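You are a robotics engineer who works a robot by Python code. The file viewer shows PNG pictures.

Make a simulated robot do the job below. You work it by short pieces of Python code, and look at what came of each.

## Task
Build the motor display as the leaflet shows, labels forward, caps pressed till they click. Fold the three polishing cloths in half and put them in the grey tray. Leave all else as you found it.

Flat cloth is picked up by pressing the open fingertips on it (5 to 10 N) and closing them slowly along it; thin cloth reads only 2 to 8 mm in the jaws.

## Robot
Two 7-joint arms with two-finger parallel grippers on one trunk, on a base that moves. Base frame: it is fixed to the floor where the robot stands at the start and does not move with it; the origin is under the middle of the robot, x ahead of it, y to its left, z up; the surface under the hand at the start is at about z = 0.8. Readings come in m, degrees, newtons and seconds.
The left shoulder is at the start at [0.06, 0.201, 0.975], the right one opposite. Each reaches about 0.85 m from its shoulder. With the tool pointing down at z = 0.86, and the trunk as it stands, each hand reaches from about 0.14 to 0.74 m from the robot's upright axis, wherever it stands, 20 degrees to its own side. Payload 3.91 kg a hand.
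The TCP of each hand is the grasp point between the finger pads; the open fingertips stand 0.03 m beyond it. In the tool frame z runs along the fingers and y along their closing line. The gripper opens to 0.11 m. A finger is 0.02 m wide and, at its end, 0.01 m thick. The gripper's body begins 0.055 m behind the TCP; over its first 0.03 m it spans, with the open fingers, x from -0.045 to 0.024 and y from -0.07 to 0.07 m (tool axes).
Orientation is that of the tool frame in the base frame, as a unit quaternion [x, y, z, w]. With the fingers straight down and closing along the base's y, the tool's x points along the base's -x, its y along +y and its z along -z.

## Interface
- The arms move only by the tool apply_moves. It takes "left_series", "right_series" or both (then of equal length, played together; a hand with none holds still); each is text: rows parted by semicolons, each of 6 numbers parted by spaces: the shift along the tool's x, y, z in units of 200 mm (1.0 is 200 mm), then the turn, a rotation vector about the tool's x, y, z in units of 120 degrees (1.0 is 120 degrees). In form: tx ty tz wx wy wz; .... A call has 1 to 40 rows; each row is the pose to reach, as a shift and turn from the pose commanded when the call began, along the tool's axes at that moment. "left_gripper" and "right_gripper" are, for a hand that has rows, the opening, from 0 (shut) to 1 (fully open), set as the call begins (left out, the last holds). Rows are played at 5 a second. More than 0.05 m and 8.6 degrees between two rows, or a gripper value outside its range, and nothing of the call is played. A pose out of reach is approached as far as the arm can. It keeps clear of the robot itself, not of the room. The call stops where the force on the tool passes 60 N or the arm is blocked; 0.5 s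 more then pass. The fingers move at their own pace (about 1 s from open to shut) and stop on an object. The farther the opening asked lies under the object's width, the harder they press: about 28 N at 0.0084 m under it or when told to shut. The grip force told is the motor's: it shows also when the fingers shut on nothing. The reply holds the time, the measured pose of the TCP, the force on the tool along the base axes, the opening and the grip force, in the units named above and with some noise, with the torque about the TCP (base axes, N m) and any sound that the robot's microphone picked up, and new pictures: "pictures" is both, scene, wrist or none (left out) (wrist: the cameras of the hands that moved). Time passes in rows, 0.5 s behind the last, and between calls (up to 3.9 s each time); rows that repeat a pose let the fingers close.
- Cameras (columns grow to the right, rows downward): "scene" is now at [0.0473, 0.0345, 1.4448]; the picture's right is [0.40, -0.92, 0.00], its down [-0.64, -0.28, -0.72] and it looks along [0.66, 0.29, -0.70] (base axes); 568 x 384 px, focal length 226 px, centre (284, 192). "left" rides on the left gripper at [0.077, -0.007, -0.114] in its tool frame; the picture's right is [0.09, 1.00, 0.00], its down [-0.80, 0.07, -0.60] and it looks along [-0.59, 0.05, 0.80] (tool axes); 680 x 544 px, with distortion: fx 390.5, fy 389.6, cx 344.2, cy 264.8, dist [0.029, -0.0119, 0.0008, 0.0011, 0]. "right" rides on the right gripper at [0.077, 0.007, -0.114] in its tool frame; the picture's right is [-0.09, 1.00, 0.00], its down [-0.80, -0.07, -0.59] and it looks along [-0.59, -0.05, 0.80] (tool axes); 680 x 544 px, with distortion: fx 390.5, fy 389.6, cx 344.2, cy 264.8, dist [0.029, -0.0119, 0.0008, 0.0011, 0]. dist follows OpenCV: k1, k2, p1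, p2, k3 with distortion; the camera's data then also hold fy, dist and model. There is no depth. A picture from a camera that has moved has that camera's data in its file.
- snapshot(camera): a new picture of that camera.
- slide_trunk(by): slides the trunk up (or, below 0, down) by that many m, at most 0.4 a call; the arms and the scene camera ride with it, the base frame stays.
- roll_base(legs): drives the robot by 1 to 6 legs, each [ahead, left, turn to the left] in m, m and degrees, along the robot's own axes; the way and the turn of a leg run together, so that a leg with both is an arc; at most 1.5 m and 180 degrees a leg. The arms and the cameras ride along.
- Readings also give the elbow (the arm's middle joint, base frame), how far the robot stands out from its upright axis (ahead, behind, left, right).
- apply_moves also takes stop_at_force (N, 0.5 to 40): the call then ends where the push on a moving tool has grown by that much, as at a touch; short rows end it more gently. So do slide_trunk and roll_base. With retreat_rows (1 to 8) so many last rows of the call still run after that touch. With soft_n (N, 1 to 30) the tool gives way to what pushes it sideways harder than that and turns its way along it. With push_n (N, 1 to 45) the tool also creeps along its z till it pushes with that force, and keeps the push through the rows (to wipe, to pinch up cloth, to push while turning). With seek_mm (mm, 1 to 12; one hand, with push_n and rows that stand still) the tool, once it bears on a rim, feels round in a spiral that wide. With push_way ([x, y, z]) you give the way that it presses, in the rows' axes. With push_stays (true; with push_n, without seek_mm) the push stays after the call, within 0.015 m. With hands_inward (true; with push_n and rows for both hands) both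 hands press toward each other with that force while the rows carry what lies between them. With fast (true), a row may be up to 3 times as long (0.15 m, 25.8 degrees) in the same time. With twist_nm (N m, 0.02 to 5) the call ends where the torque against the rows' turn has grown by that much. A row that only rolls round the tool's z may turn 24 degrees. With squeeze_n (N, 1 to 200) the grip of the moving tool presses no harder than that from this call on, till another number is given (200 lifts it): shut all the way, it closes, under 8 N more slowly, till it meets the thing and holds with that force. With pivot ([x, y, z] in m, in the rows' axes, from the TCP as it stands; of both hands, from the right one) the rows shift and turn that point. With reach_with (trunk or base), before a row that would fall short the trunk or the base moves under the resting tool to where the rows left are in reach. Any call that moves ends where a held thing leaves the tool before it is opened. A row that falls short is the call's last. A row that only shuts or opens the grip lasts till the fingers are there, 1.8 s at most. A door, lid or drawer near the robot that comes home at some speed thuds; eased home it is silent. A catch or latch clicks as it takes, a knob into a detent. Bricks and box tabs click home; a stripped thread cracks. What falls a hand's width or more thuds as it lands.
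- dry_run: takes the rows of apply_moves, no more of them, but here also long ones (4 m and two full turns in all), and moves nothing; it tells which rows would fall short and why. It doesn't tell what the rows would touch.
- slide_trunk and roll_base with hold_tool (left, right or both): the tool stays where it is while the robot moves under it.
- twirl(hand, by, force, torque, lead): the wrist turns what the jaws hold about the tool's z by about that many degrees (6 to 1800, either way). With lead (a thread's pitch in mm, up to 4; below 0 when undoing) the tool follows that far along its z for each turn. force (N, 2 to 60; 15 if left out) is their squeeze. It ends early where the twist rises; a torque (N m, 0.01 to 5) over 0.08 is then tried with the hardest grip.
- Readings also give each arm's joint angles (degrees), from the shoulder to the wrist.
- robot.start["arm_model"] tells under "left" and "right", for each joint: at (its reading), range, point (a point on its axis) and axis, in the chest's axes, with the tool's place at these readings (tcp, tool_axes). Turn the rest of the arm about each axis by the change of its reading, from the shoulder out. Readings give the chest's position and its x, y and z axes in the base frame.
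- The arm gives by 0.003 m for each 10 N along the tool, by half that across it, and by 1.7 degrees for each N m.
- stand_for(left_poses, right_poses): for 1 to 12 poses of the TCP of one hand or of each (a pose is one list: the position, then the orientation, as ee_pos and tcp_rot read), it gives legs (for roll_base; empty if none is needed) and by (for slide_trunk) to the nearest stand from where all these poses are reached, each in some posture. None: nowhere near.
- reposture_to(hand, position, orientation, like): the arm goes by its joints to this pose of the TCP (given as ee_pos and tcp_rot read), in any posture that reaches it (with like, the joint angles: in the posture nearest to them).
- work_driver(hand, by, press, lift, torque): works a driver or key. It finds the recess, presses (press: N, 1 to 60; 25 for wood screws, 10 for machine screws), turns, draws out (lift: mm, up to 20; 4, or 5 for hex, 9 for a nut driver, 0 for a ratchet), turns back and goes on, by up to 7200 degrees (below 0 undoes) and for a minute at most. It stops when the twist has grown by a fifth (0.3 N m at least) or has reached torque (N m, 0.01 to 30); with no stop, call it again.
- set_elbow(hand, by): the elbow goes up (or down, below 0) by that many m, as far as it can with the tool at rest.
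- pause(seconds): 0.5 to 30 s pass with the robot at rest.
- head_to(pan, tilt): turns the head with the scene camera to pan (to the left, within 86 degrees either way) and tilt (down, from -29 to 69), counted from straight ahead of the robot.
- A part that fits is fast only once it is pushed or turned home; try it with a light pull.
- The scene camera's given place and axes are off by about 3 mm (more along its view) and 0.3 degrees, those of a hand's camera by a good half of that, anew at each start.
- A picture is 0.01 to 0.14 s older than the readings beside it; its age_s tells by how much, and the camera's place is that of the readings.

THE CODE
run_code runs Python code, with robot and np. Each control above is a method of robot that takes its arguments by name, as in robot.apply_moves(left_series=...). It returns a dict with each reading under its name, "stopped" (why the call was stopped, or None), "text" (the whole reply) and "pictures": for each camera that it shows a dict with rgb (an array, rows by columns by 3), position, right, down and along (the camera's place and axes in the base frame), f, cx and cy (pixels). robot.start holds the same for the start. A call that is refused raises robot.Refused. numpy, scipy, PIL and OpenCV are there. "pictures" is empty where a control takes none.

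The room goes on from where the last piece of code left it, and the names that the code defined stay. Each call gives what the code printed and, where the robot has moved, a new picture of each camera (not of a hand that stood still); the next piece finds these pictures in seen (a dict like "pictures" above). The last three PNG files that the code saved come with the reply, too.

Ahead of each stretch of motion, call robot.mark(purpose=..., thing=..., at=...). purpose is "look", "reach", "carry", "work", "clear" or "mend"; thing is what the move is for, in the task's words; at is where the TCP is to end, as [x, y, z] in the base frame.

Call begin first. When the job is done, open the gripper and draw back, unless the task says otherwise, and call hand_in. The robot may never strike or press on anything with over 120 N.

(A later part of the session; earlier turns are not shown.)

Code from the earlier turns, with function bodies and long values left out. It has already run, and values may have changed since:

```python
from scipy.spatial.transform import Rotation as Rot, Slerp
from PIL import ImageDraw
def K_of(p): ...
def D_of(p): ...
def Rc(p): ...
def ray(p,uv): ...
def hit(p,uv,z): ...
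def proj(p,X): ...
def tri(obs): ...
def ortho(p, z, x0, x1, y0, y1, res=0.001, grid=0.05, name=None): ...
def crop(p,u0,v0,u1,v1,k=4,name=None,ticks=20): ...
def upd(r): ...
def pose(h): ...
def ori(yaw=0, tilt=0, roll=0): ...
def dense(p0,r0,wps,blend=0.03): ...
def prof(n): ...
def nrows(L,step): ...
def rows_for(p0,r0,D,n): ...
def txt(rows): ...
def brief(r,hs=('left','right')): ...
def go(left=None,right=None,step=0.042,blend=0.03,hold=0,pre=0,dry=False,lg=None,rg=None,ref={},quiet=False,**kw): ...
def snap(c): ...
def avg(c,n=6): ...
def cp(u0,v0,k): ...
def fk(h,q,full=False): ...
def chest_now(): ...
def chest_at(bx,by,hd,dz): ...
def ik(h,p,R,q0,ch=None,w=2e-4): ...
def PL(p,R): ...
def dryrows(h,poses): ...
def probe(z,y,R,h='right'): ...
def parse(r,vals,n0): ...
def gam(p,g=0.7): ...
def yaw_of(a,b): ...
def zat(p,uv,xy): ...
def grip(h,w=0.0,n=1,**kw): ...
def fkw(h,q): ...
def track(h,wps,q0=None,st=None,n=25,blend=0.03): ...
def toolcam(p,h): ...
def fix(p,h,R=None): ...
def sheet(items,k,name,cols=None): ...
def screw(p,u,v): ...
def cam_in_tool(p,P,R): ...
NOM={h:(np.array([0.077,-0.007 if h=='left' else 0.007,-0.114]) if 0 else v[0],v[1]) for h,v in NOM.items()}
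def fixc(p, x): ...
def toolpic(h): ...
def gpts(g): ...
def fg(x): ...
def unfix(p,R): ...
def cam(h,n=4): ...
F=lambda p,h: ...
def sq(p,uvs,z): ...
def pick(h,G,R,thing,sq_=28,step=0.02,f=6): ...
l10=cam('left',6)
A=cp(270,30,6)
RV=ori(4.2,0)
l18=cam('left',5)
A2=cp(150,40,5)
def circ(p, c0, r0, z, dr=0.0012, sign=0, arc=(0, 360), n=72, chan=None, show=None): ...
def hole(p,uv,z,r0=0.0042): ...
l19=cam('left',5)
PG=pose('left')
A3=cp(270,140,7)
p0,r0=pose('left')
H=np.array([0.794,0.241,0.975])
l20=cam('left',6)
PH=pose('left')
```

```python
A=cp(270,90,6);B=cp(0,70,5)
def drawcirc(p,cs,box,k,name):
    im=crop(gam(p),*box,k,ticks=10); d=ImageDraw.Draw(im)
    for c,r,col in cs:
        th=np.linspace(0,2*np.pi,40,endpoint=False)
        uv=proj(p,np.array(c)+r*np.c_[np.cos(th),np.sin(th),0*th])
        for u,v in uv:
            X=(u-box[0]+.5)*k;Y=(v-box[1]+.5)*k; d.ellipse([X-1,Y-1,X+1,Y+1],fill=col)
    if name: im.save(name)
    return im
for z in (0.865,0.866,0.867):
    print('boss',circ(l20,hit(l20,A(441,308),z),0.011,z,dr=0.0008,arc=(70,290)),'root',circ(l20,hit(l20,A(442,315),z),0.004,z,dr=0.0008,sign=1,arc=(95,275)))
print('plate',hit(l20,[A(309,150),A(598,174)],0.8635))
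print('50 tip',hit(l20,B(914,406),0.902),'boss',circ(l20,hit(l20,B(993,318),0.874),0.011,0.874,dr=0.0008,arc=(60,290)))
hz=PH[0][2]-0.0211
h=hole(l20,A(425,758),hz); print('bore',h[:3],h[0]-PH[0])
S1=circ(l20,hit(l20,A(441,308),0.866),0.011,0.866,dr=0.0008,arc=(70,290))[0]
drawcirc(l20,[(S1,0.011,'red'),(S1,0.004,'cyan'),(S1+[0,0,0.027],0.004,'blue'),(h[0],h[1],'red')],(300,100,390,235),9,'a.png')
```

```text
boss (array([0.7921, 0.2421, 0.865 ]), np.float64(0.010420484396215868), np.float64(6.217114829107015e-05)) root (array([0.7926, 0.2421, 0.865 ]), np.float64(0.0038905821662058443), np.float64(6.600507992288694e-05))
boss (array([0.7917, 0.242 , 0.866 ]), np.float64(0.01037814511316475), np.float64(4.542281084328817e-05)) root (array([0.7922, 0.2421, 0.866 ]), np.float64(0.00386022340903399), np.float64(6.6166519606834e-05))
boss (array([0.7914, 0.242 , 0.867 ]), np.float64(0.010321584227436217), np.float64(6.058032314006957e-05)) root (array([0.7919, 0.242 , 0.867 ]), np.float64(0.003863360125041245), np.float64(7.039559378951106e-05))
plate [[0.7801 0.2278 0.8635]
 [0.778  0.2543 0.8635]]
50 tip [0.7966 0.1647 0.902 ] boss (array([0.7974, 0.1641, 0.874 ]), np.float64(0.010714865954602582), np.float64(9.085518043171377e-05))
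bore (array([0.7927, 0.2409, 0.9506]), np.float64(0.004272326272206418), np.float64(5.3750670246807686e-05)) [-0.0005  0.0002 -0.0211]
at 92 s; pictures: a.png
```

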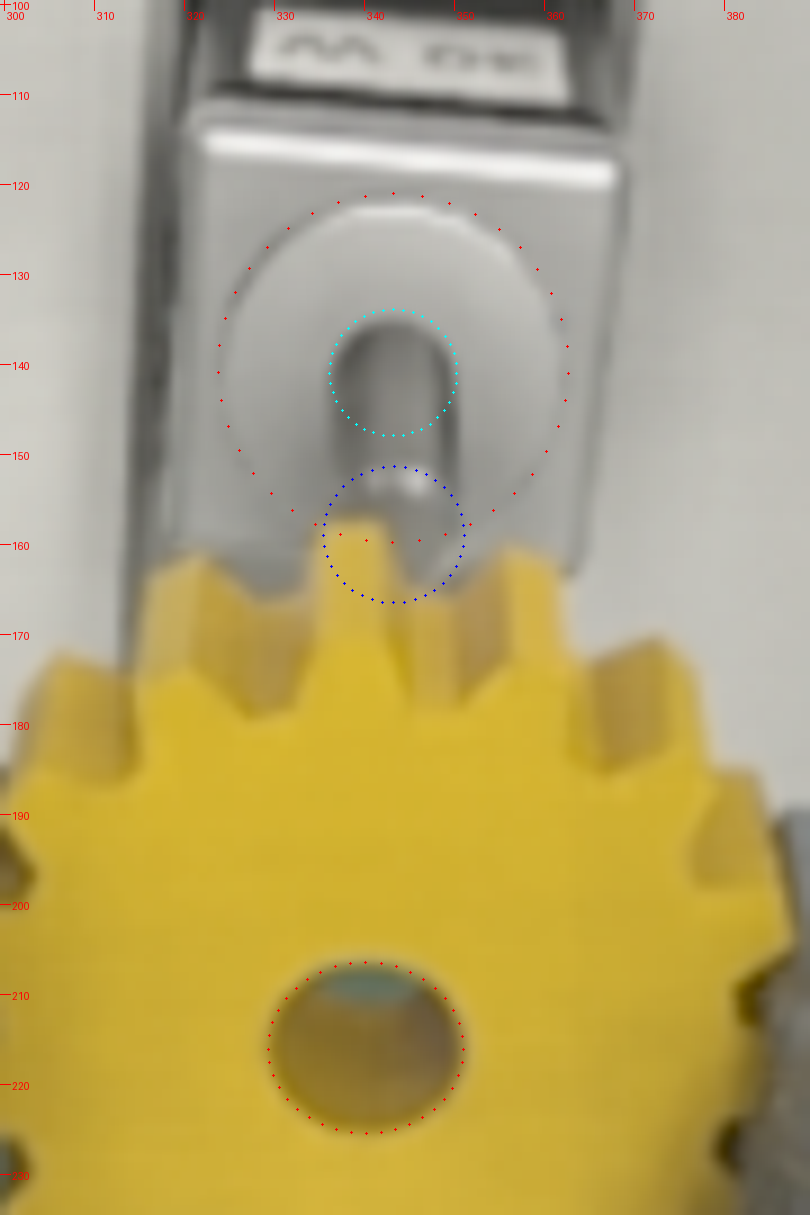

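```python
def posec(h):
    p=snap(h); M=Rc(p)@NOM[h][1].T; R=Rot.from_matrix(M)
    return np.array(p['position'])-R.apply(NOM[h][0]),R
def goc(h,wps,**kw):
    return go(**{h:wps},ref={h:posec(h)},**kw)
print(posec('left')[0],pose('left')[0])
T=np.array([0.7925,0.242,0.897])
robot.mark(purpose='carry',thing='yellow gear',at=T.tolist())
r=goc('left',[([T[0],T[1],0.932],RV)],step=0.02)
print(posec('left')[0],posec('left')[1].apply([0,0,1]))
r=goc('left',[([T[0],T[1],0.9285],RV),(T,RV)],step=0.01,blend=0,stop_at_force=4)
print(posec('left')[0])
```

```text
[0.793  0.2407 0.9718] [0.7932 0.2407 0.9717]
t 93.4 stopped: None
  left [0.7923, 0.2411, 0.9316] z [-0.     0.006 -1.   ] y [-0.074  0.997  0.006] F [0.6, 0.5, -0.4] T [-0.07, 0.09, 0.0] w 0.0346 gf 24.4 q [-12.0, 54.4, 10.1, 92.6, -38.8, 47.3, 49.2]
  # left joints allow a turn about the tool's z of: [240.0, -190.0]
  # stops so far: 1, the hardest at 81 N
[0.792  0.241  0.9315] [ 0.0001  0.0035 -1.    ]
t 95.7 stopped: stopped in row 5 (left hand): the force on the tool changed by as much as was asked; the commanded pose now lies on the row's line, as far along as the tool got
  left [0.793, 0.2424, 0.8991] z [ 0.002 -0.002 -1.   ] y [-0.074  0.997 -0.002] F [0.7, 0.9, 1.6] T [-0.06, 0.02, 0.0] w 0.0346 gf 24.1 q [-11.6, 58.2, 8.2, 92.4, -40.3, 43.0, 50.0]
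  # left joints allow a turn about the tool's z of: [240.0, -190.0]
  # stops so far: 1, the hardest at 81 N
  # stopped in row 5 (left hand): the force on the tool changed by as much as was asked; the commanded pose now lies on the row's line, as far along as the tool got
[0.7928 0.2423 0.8991]
at 96 s; pictures: scene, left
```

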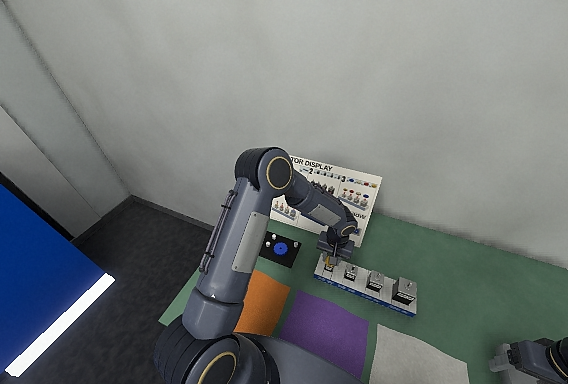

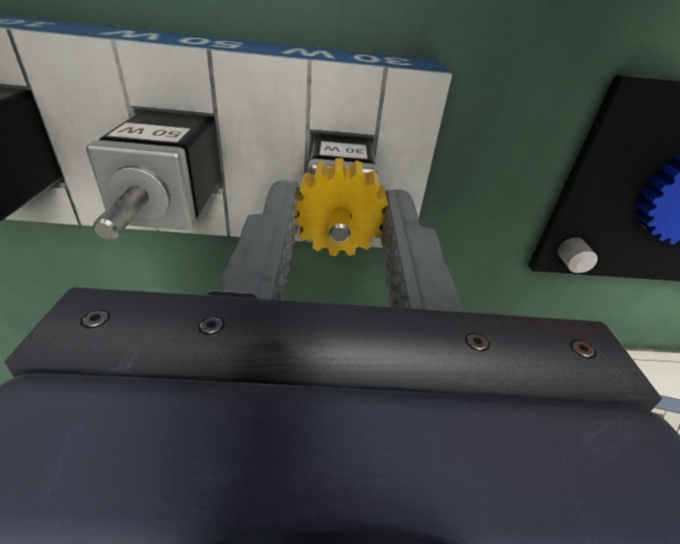

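```python
l21=cam('left',5)
def to_pick(G,R,thing,w,sq_=25,up=0.06,pre_h=0.03):
    p0,r0=pose('left'); G=np.array(G)
    robot.mark(purpose='reach',thing=thing,at=G.tolist())
    top=max(p0[2]+up,0.965)
    a=np.array([p0[0],p0[1],top]); b=G+[0,0,pre_h+0.03]
    mid=np.array([(p0[0]+G[0])/2,0.33,top])
    W=[(a,r0)]+([(mid,R)] if p0[1]<0.3 else [])+[(b,R),(G+[0,0,pre_h],R)]
    r=go(left=W,lg=w,pre=2,step=0.045,blend=0.025,ref={'left':posec('left')})
    if r['stopped']: return r,None
    return r,cam('left',4)
Gr=[0.7509,0.6235,0.8402]
r,l22=to_pick(Gr,RV,'red gear',0.06)
h=hole(l22,proj(l22,[0.7509,0.6235,0.817])[0],0.817); print(h[:3])
if abs(h[0][0]-Gr[0])<0.002 and abs(h[0][1]-Gr[1])<0.002 and h[2]<2e-4:
    r=pick('left',[h[0][0],h[0][1],Gr[2]],RV,'red gear',sq_=25)
crop(gam(l21),70,110,240,260,6,'a.png',10)
```

```text
t 99.6 stopped: None
  left [0.7498, 0.6242, 0.8701] z [-0.008  0.002 -1.   ] y [-0.074  0.997  0.002] F [0.4, 0.5, 0.7] T [-0.07, 0.05, 0.0] w 0.0604 gf 0.0 q [35.9, 46.9, 8.4, 87.9, -37.2, 41.3, -2.6]
  # left joints allow a turn about the tool's z of: [190.0, -240.0]
  # stops so far: 1, the hardest at 81 N
(array([0.7511, 0.6236, 0.817 ]), np.float64(0.004221120001978283), np.float64(9.973297459028472e-05))
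t 101.2 stopped: None
  left [0.7519, 0.6235, 0.8404] z [ 0.002 -0.004 -1.   ] y [-0.074  0.997 -0.004] F [0.5, 0.5, 0.0] T [-0.07, 0.07, 0.0] w 0.0604 gf 0.2 q [36.2, 50.9, 7.3, 86.5, -38.0, 37.9, -2.1]
  # left joints allow a turn about the tool's z of: [190.0, -240.0]
  # stops so far: 1, the hardest at 81 N
t 102.5 stopped: None
  left [0.751, 0.6235, 0.8405] z [ 0.006  0.    -1.   ] y [-0.074  0.997 -0.   ] F [0.4, 0.8, 1.7] T [-0.05, 0.07, 0.0] w 0.0407 gf 24.9 q [36.1, 50.7, 7.1, 86.9, -38.2, 37.4, -1.9]
  # left joints allow a turn about the tool's z of: [190.0, -240.0]
  # stops so far: 1, the hardest at 81 N
at 102 s; pictures: scene, left, a.png
```

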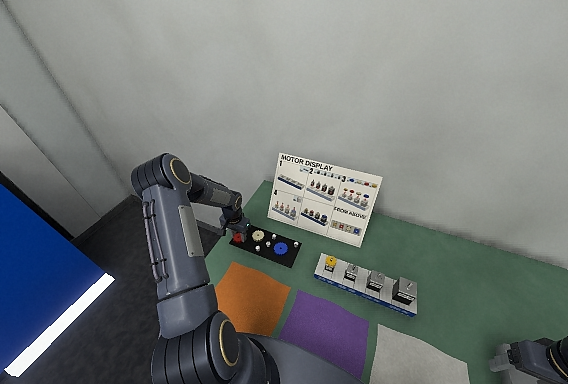

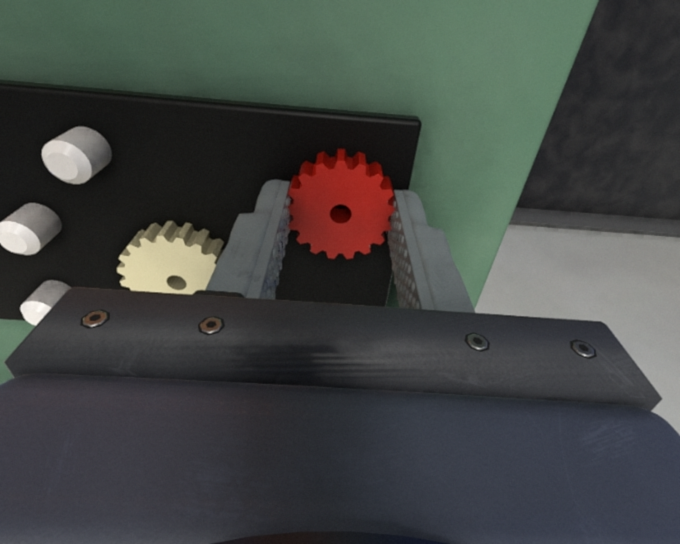

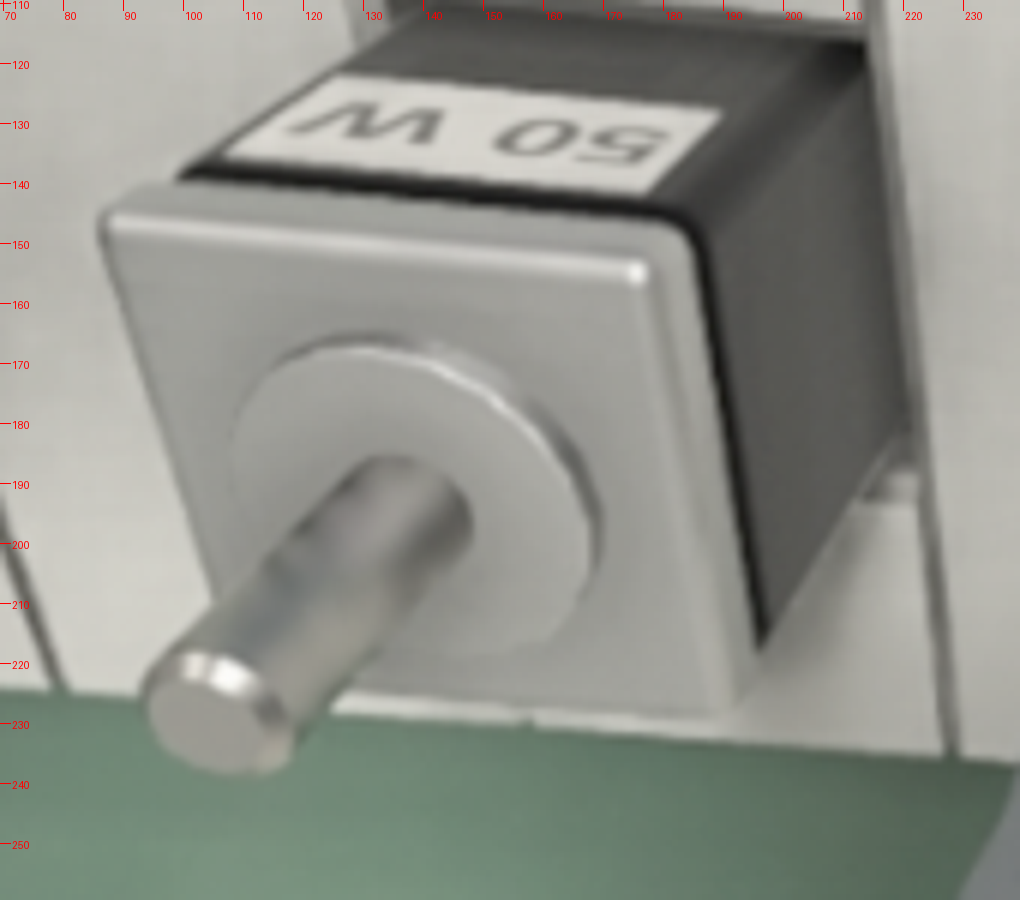

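```python
C=cp(70,110,6)
print('tip',*tri([(l20,B(914,408)),(l21,C(208,728))]),hit(l21,C(208,728),0.902))
for z in (0.873,0.874,0.875):
    print(z,circ(l21,hit(l21,C(402,515),z),0.0039,z,dr=0.0006,sign=1,arc=(80,215))[:2],circ(l21,hit(l21,C(410,500),z),0.0105,z,dr=0.0005,sign=-1,arc=(60,250))[:2],circ(l20,hit(l20,B(993,320),z),0.0039,z,dr=0.0006,sign=1,arc=(80,240))[:2])
def inhand(ztop=0.817,uv=(340,214)):
    p=cam('left',4); P,R=posec('left'); h=hole(p,uv,ztop); o=R.inv().apply(h[0]-P); print('bore',h[:3],'in tool',o); return o,p
off,l23=inhand()
S2=np.array([0.7972,0.1644])
drawcirc(l21,[(np.r_[S2,0.874],0.0105,'red'),(np.r_[S2,0.874],0.0039,'cyan'),(np.r_[S2,0.901],0.0039,'blue')],(80,150,190,250),10,'a.png')
```

```text
tip [0.7961 0.1653 0.9036] [0. 0.] [0.7972 0.1643 0.902 ]
0.873 (array([0.7985, 0.163 , 0.873 ]), np.float64(0.0038067597756617686)) (array([0.7984, 0.1632, 0.873 ]), np.float64(0.010970462152203903)) (array([0.798 , 0.1637, 0.873 ]), np.float64(0.003828395138610203))
0.874 (array([0.7979, 0.1635, 0.874 ]), np.float64(0.0038077355535769313)) (array([0.7978, 0.1637, 0.874 ]), np.float64(0.01087821190377553)) (array([0.7976, 0.164 , 0.874 ]), np.float64(0.0038118024449009134))
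0.875 (array([0.7973, 0.164 , 0.875 ]), np.float64(0.0037590261145062738)) (array([0.7972, 0.1642, 0.875 ]), np.float64(0.01080545146085985)) (array([0.7972, 0.1643, 0.875 ]), np.float64(0.0037842153910498826))
bore (array([0.751 , 0.6236, 0.817 ]), np.float64(0.004264121538096239), np.float64(6.175574317030539e-05)) in tool [0.     0.0001 0.0236]
at 102 s; pictures: a.png
```

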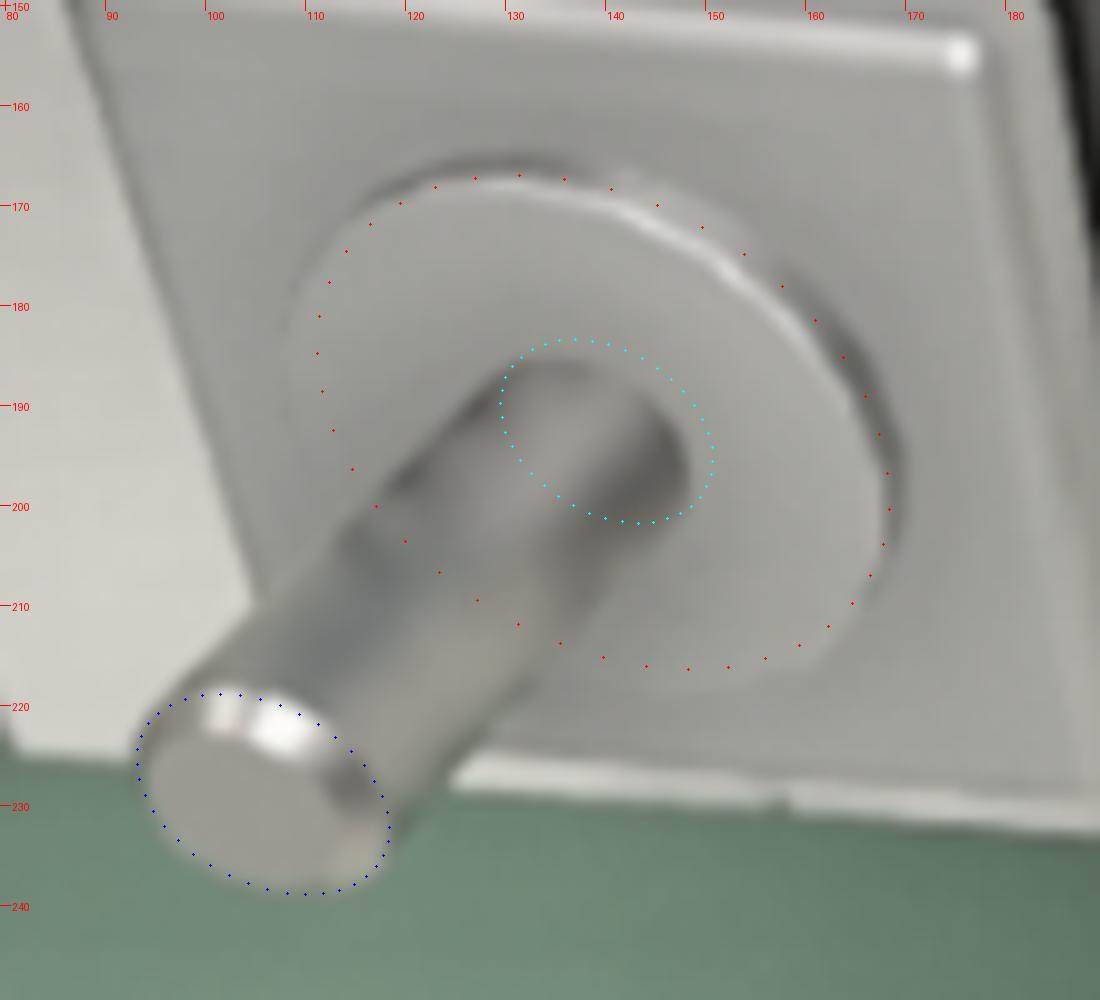

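```python
def carry_to(S,ztip,dbot,off,thing,R=None,gap=0.006):
    R=R or RV
    p0,r0=posec('left'); o=R.apply(off); xy=np.array(S[:2])-o[:2]
    top=max(ztip+dbot+0.03,0.965)
    Hh=np.r_[xy,ztip+dbot+gap]
    robot.mark(purpose='carry',thing=thing,at=Hh.tolist())
    W=[(p0+[0,0,0.05],r0),([(p0[0]+xy[0])/2,0.335,top],R),(np.r_[xy,top],R),(Hh,R)]
    r=go(left=W,step=0.042,blend=0.018,ref={'left':(p0,r0)})
    P,Rn=posec('left'); print('hover error',P+Rn.apply(off)-np.r_[S[:2],0])
    return r,xy
def slide_on(xy,zend,R=None,f=4):
    R=R or RV
    P,_=posec('left')
    r=goc('left',[([xy[0],xy[1],P[2]-0.003],R),([xy[0],xy[1],zend],R)],step=0.01,blend=0,stop_at_force=f)
    print(posec('left')[0]); return r
r,xy=carry_to([0.7968,0.1647],0.903,0.0356,off,'red gear')
l24=cam('left',4)
if not r['stopped']: r=slide_on(xy,0.908)
l25=cam('left',5)
crop(gam(l25),30,100,240,280,6,'a.png',10)
crop(gam(l24),60,90,240,250,6,'b.png',10)
```

```text
t 105.8 stopped: None
  left [0.7989, 0.1637, 0.9442] z [-0.002 -0.    -1.   ] y [-0.074  0.997  0.   ] F [0.5, 0.4, -0.1] T [-0.06, 0.06, 0.01] w 0.0407 gf 25.3 q [-20.2, 59.8, 11.6, 84.1, -36.0, 52.4, 53.8]
  # left joints allow a turn about the tool's z of: [240.0, -180.0]
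  # stops so far: 1, the hardest at 81 N
hover error [ 0.0018 -0.0009  0.9205]
t 108.0 stopped: stopped in row 5 (left hand): the force on the tool changed by as much as was asked; the commanded pose now lies on the row's line, as far along as the tool got
  left [0.7968, 0.1643, 0.9114] z [-0.002 -0.    -1.   ] y [-0.074  0.997  0.   ] F [0.9, 1.4, -0.5] T [-0.09, 0.02, 0.0] w 0.0407 gf 25.8 q [-20.0, 63.2, 9.9, 84.4, -37.2, 48.4, 54.7]
  # left joints allow a turn about the tool's z of: [240.0, -180.0]
  # stops so far: 1, the hardest at 81 N
  # stopped in row 5 (left hand): the force on the tool changed by as much as was asked; the commanded pose now lies on the row's line, as far along as the tool got
[0.7965 0.1641 0.9114]
at 108 s; pictures: scene, left, a.png, b.png
```

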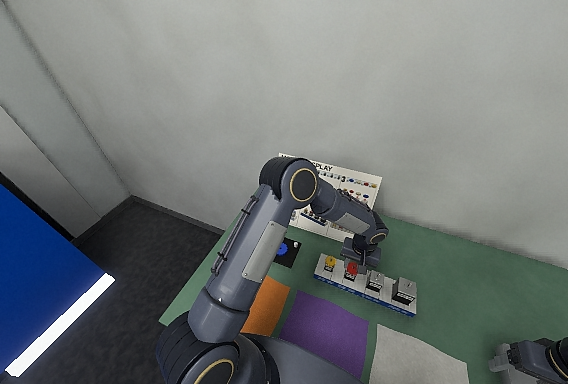

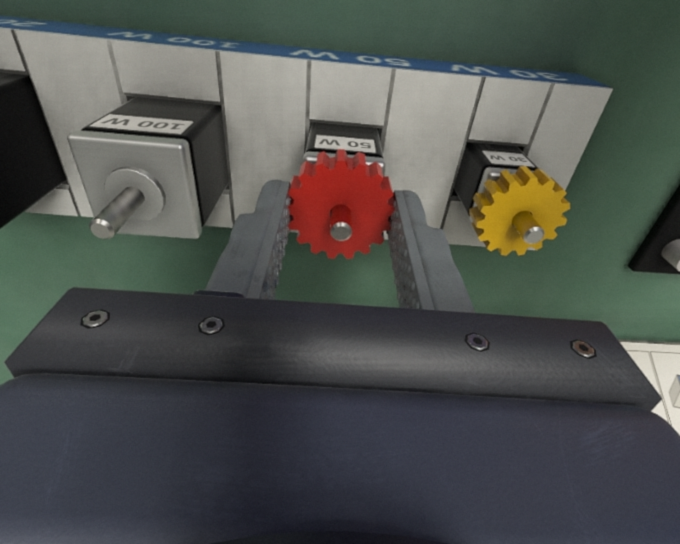

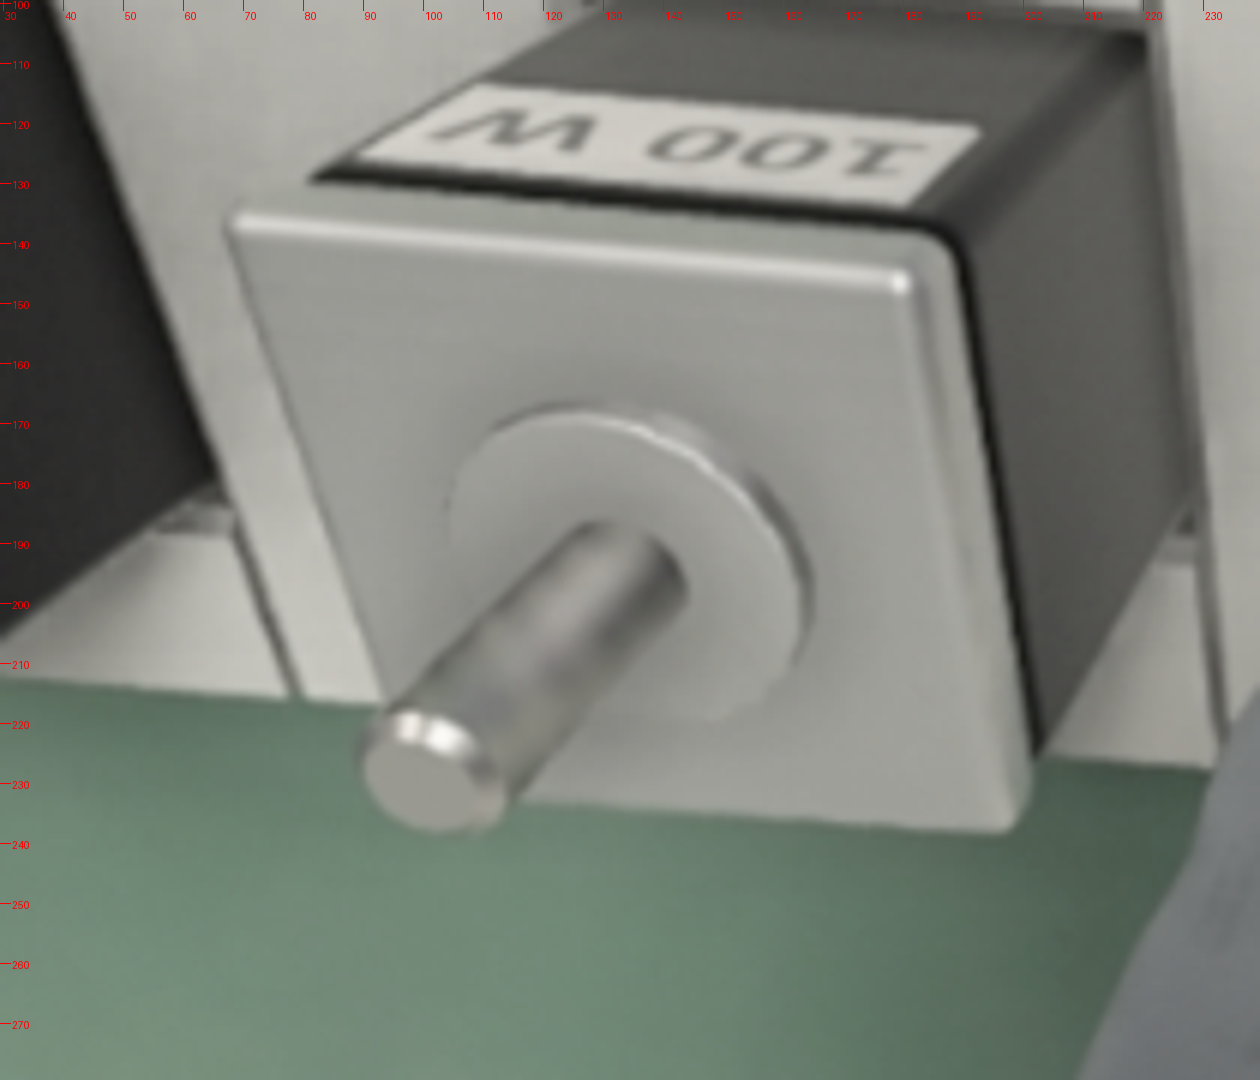

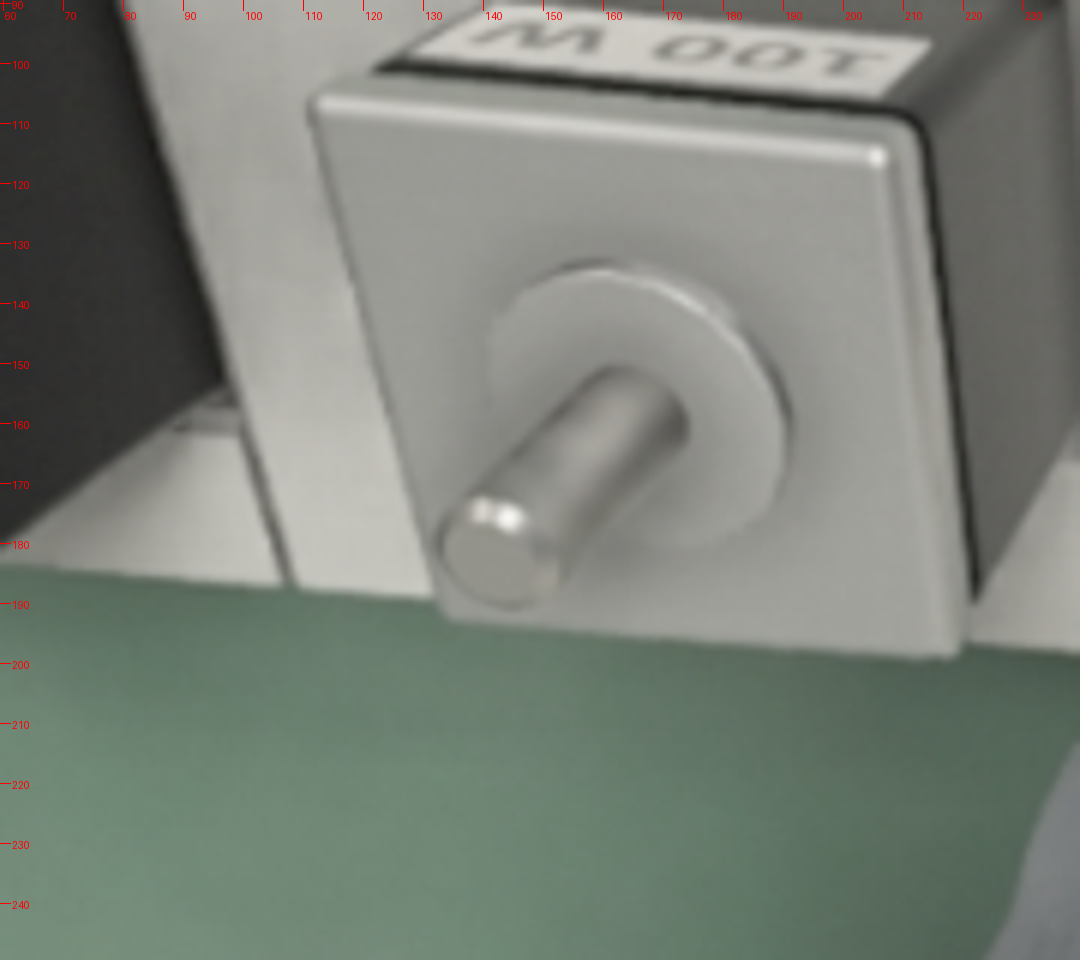

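```python
C=cp(30,100,6);D=cp(60,90,6)
print('tip',*tri([(l24,D(494,566)),(l25,C(423,785))]))
for z in (0.883,0.884,0.885,0.886):
    print(z,circ(l25,hit(l25,C(618,580),z),0.0039,z,dr=0.0006,sign=1,arc=(80,215))[:2],circ(l24,hit(l24,D(630,420),z),0.0039,z,dr=0.0006,sign=1,arc=(80,215))[:2],hit(l25,C(423,785),z+0.0275))
def fetch_gear(G,name,w):
    r,p=to_pick(G,RV,name,w)
    if p is None: return None
    h=hole(p,proj(p,[G[0],G[1],0.817])[0],0.817); print(h[:3])
    if abs(h[0][0]-G[0])<0.002 and abs(h[0][1]-G[1])<0.002 and h[2]<2e-4:
        r=pick('left',[h[0][0],h[0][1],G[2]],RV,name,sq_=25)
        return inhand()[0]
off=fetch_gear([0.7975,0.556,0.8402],'cream gear',0.064)
```

```text
tip [0.8025 0.0838 0.9122] [0.0001 0.0001]
0.883 (array([0.8042, 0.082 , 0.883 ]), np.float64(0.0040103179341121325)) (array([0.8037, 0.0824, 0.883 ]), np.float64(0.00396637747721619)) [0.8037 0.0826 0.9105]
0.884 (array([0.8036, 0.0825, 0.884 ]), np.float64(0.003948672466916806)) (array([0.8032, 0.0828, 0.884 ]), np.float64(0.003949814437560651)) [0.803  0.0832 0.9115]
0.885 (array([0.803, 0.083, 0.885]), np.float64(0.003901621948513045)) (array([0.8027, 0.0832, 0.885 ]), np.float64(0.003924631508191551)) [0.8022 0.0838 0.9125]
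0.886 (array([0.8024, 0.0835, 0.886 ]), np.float64(0.0038748180019912526)) (array([0.8023, 0.0836, 0.886 ]), np.float64(0.003884897407053759)) [0.8015 0.0845 0.9135]
t 111.9 stopped: None
  left [0.7959, 0.5574, 0.8701] z [-0.004 -0.    -1.   ] y [-0.074  0.997  0.   ] F [0.4, 0.4, -0.2] T [-0.07, 0.05, 0.01] w 0.0646 gf 0.1 q [26.1, 50.9, 7.6, 85.7, -37.9, 42.5, 7.1]
  # left joints allow a turn about the tool's z of: [190.0, -230.0]
  # stops so far: 1, the hardest at 81 N
(array([0.7974, 0.5559, 0.817 ]), np.float64(0.004203588504174083), np.float64(6.517642477261087e-05))
t 113.4 stopped: None
  left [0.7977, 0.5564, 0.8408] z [-0.002 -0.    -1.   ] y [-0.074  0.997  0.   ] F [0.7, 0.3, 0.0] T [-0.05, 0.09, 0.01] w 0.0646 gf 0.1 q [26.1, 54.9, 6.3, 84.1, -38.8, 39.8, 7.8]
  # left joints allow a turn about the tool's z of: [190.0, -230.0]
  # stops so far: 1, the hardest at 81 N
t 114.4 stopped: None
  left [0.7981, 0.556, 0.8409] z [-0.     0.004 -1.   ] y [-0.074  0.997  0.004] F [0.8, 0.3, -0.2] T [-0.05, 0.11, 0.0] w 0.0464 gf 23.1 q [25.9, 54.9, 6.1, 84.2, -38.9, 39.5, 8.0]
  # left joints allow a turn about the tool's z of: [190.0, -230.0]
  # stops so far: 1, the hardest at 81 N
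bore (array([0.7981, 0.556 , 0.817 ]), np.float64(0.004252214902754027), np.float64(5.8965578566180874e-05)) in tool [-0.0002  0.0002  0.0239]
at 114 s; pictures: scene, left
```

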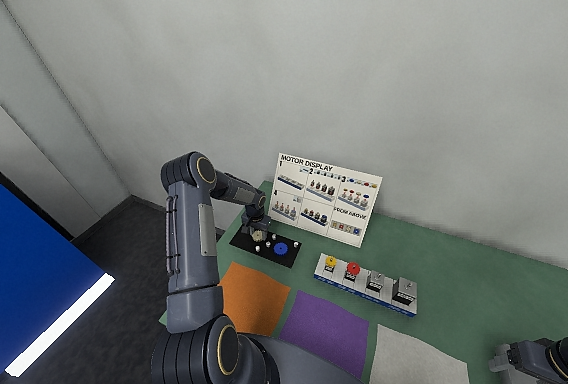

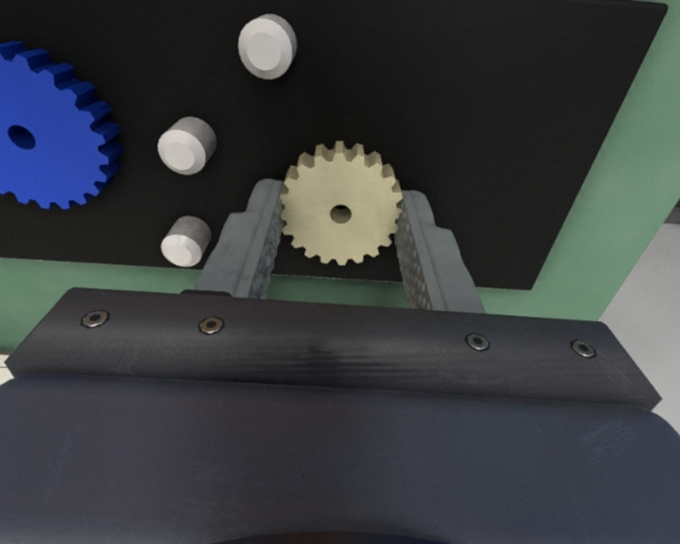

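```python
l26=cam('left',5)
r,xy=carry_to([0.8025,0.0835],0.9125,0.036,off,'cream gear')
l27=cam('left',4)
if not r['stopped']: r=slide_on(xy,0.918)
l28=cam('left',5)
crop(gam(l28),10,90,220,270,6,'a.png',10)
crop(gam(l27),50,80,230,240,6,'b.png',10)
```

```text
t 117.9 stopped: None
  left [0.8033, 0.0825, 0.954] z [ 0.002  0.    -1.   ] y [-0.076  0.997 -0.   ] F [0.4, 0.2, -0.2] T [-0.04, 0.05, 0.0] w 0.0464 gf 23.2 q [-28.2, 66.9, 12.9, 71.9, -33.7, 58.7, 57.3]
  # left joints allow a turn about the tool's z of: [240.0, -160.0]
  # stops so far: 1, the hardest at 81 N
hover error [ 0.0008 -0.001   0.9302]
t 120.1 stopped: stopped in row 5 (left hand): the force on the tool changed by as much as was asked; the commanded pose now lies on the row's line, as far along as the tool got
  left [0.8032, 0.0836, 0.9213] z [-0.     0.002 -1.   ] y [-0.076  0.997  0.002] F [0.2, 0.9, -0.3] T [-0.06, 0.08, -0.01] w 0.0464 gf 22.5 q [-27.8, 70.2, 11.5, 71.9, -34.4, 55.3, 57.6]
  # left joints allow a turn about the tool's z of: [240.0, -160.0]
  # stops so far: 1, the hardest at 81 N
  # stopped in row 5 (left hand): the force on the tool changed by as much as was asked; the commanded pose now lies on the row's line, as far along as the tool got
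[0.8029 0.0834 0.9214]
at 120 s; pictures: scene, left, a.png, b.png
```

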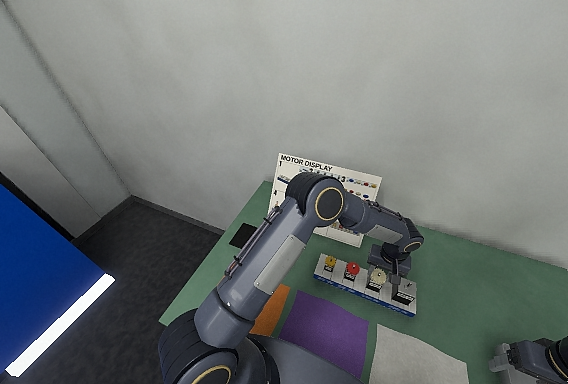

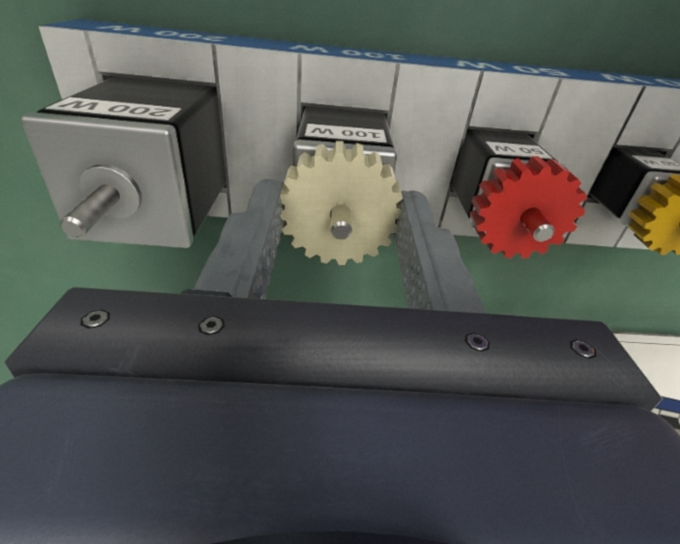

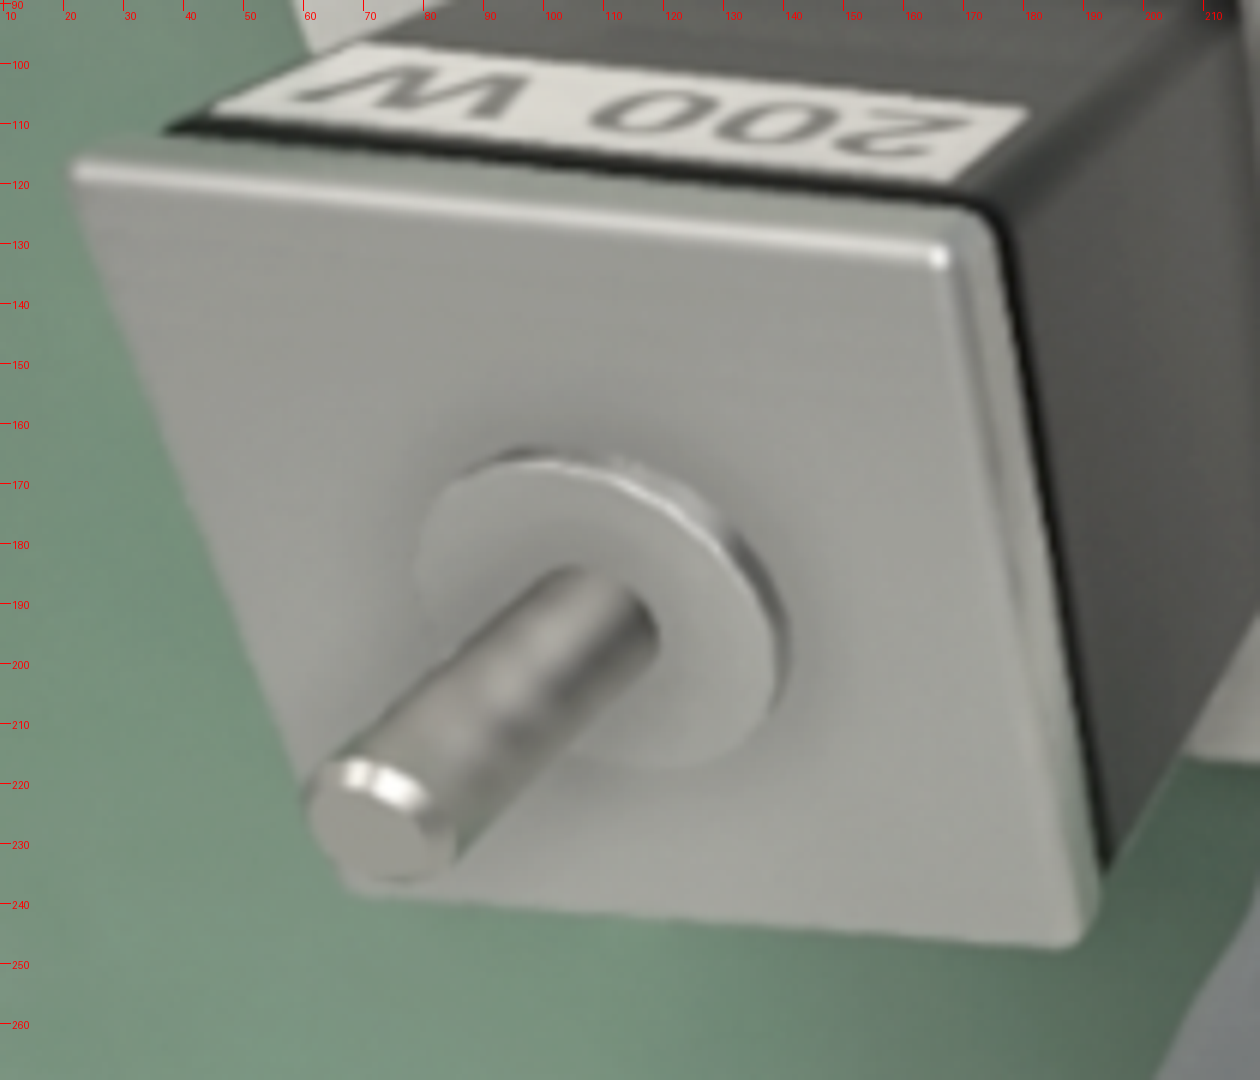

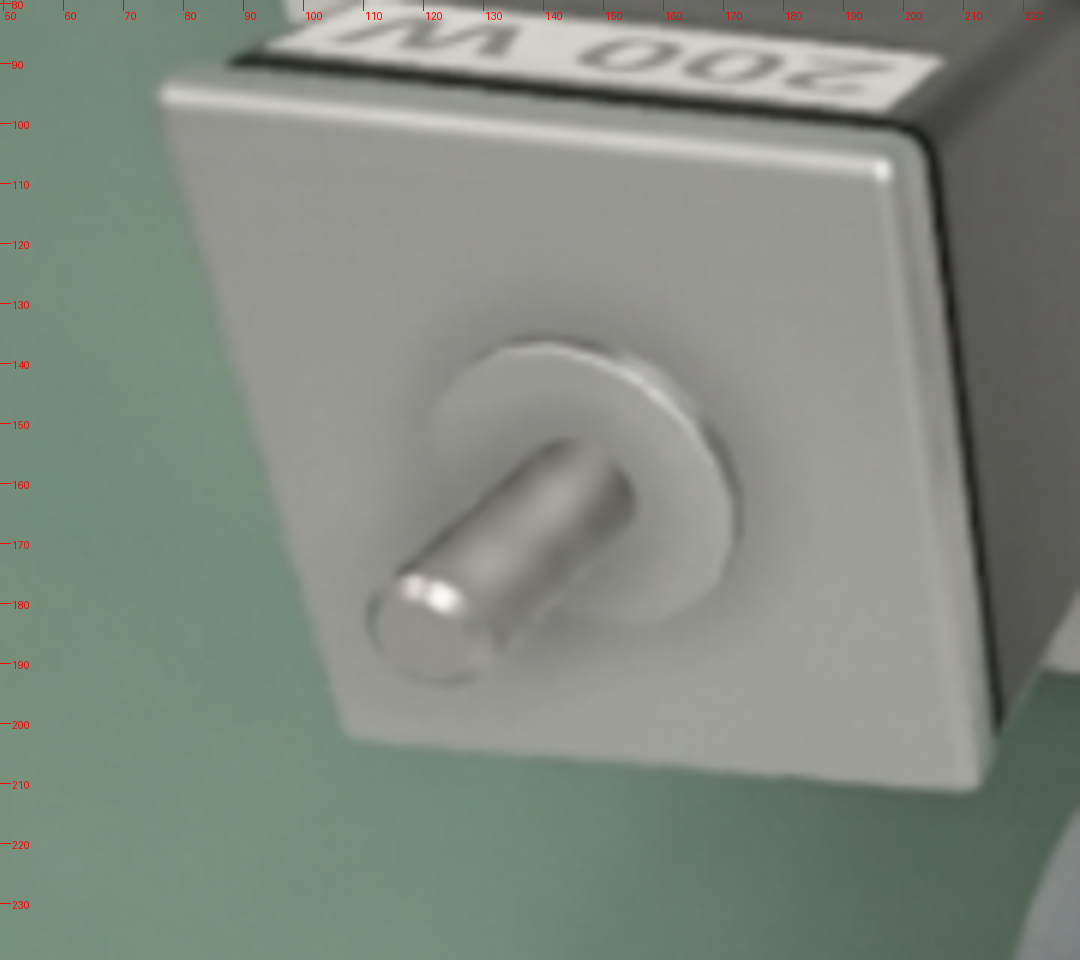

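```python
C=cp(10,90,6);D=cp(50,80,6)
print('tip',*tri([(l27,D(424,645)),(l28,C(368,838))]))
for z in (0.895,0.896,0.897,0.898):
    print(z,circ(l28,hit(l28,C(588,624),z),0.0039,z,dr=0.0006,sign=1,arc=(80,215))[:2],circ(l27,hit(l27,D(578,490),z),0.0039,z,dr=0.0006,sign=1,arc=(80,215))[:2],hit(l28,C(368,838),z+0.027))
crop(gam(l26,0.9),140,0,320,280,4,'a.png',10)
crop(gam(l23,0.9),0,110,130,300,5,'b.png',10)
crop(gam(l21,0.9),530,215,630,295,8,'c.png',10)
```

```text
tip [ 0.8099 -0.0062  0.9224] [0.0001 0.0001]
0.895 (array([ 0.8093, -0.0067,  0.895 ]), np.float64(0.0033461763862400124)) (array([ 0.8087, -0.0062,  0.895 ]), np.float64(0.002975953065138143)) [ 0.8101 -0.0065  0.922 ]
0.896 (array([ 0.8088, -0.0061,  0.896 ]), np.float64(0.0033974184014465697)) (array([ 0.8083, -0.0057,  0.896 ]), np.float64(0.0029516823901243375)) [ 0.8094 -0.0058  0.923 ]
0.897 (array([ 0.8082, -0.0055,  0.897 ]), np.float64(0.003322856803065848)) (array([ 0.8078, -0.0053,  0.897 ]), np.float64(0.0029520103357293095)) [ 0.8087 -0.0051  0.924 ]
0.898 (array([ 0.8076, -0.005 ,  0.898 ]), np.float64(0.0032678483724929153)) (array([ 0.8074, -0.0048,  0.898 ]), np.float64(0.0029709051572914757)) [ 0.808  -0.0044  0.925 ]
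at 120 s; pictures: a.png, b.png, c.png
```

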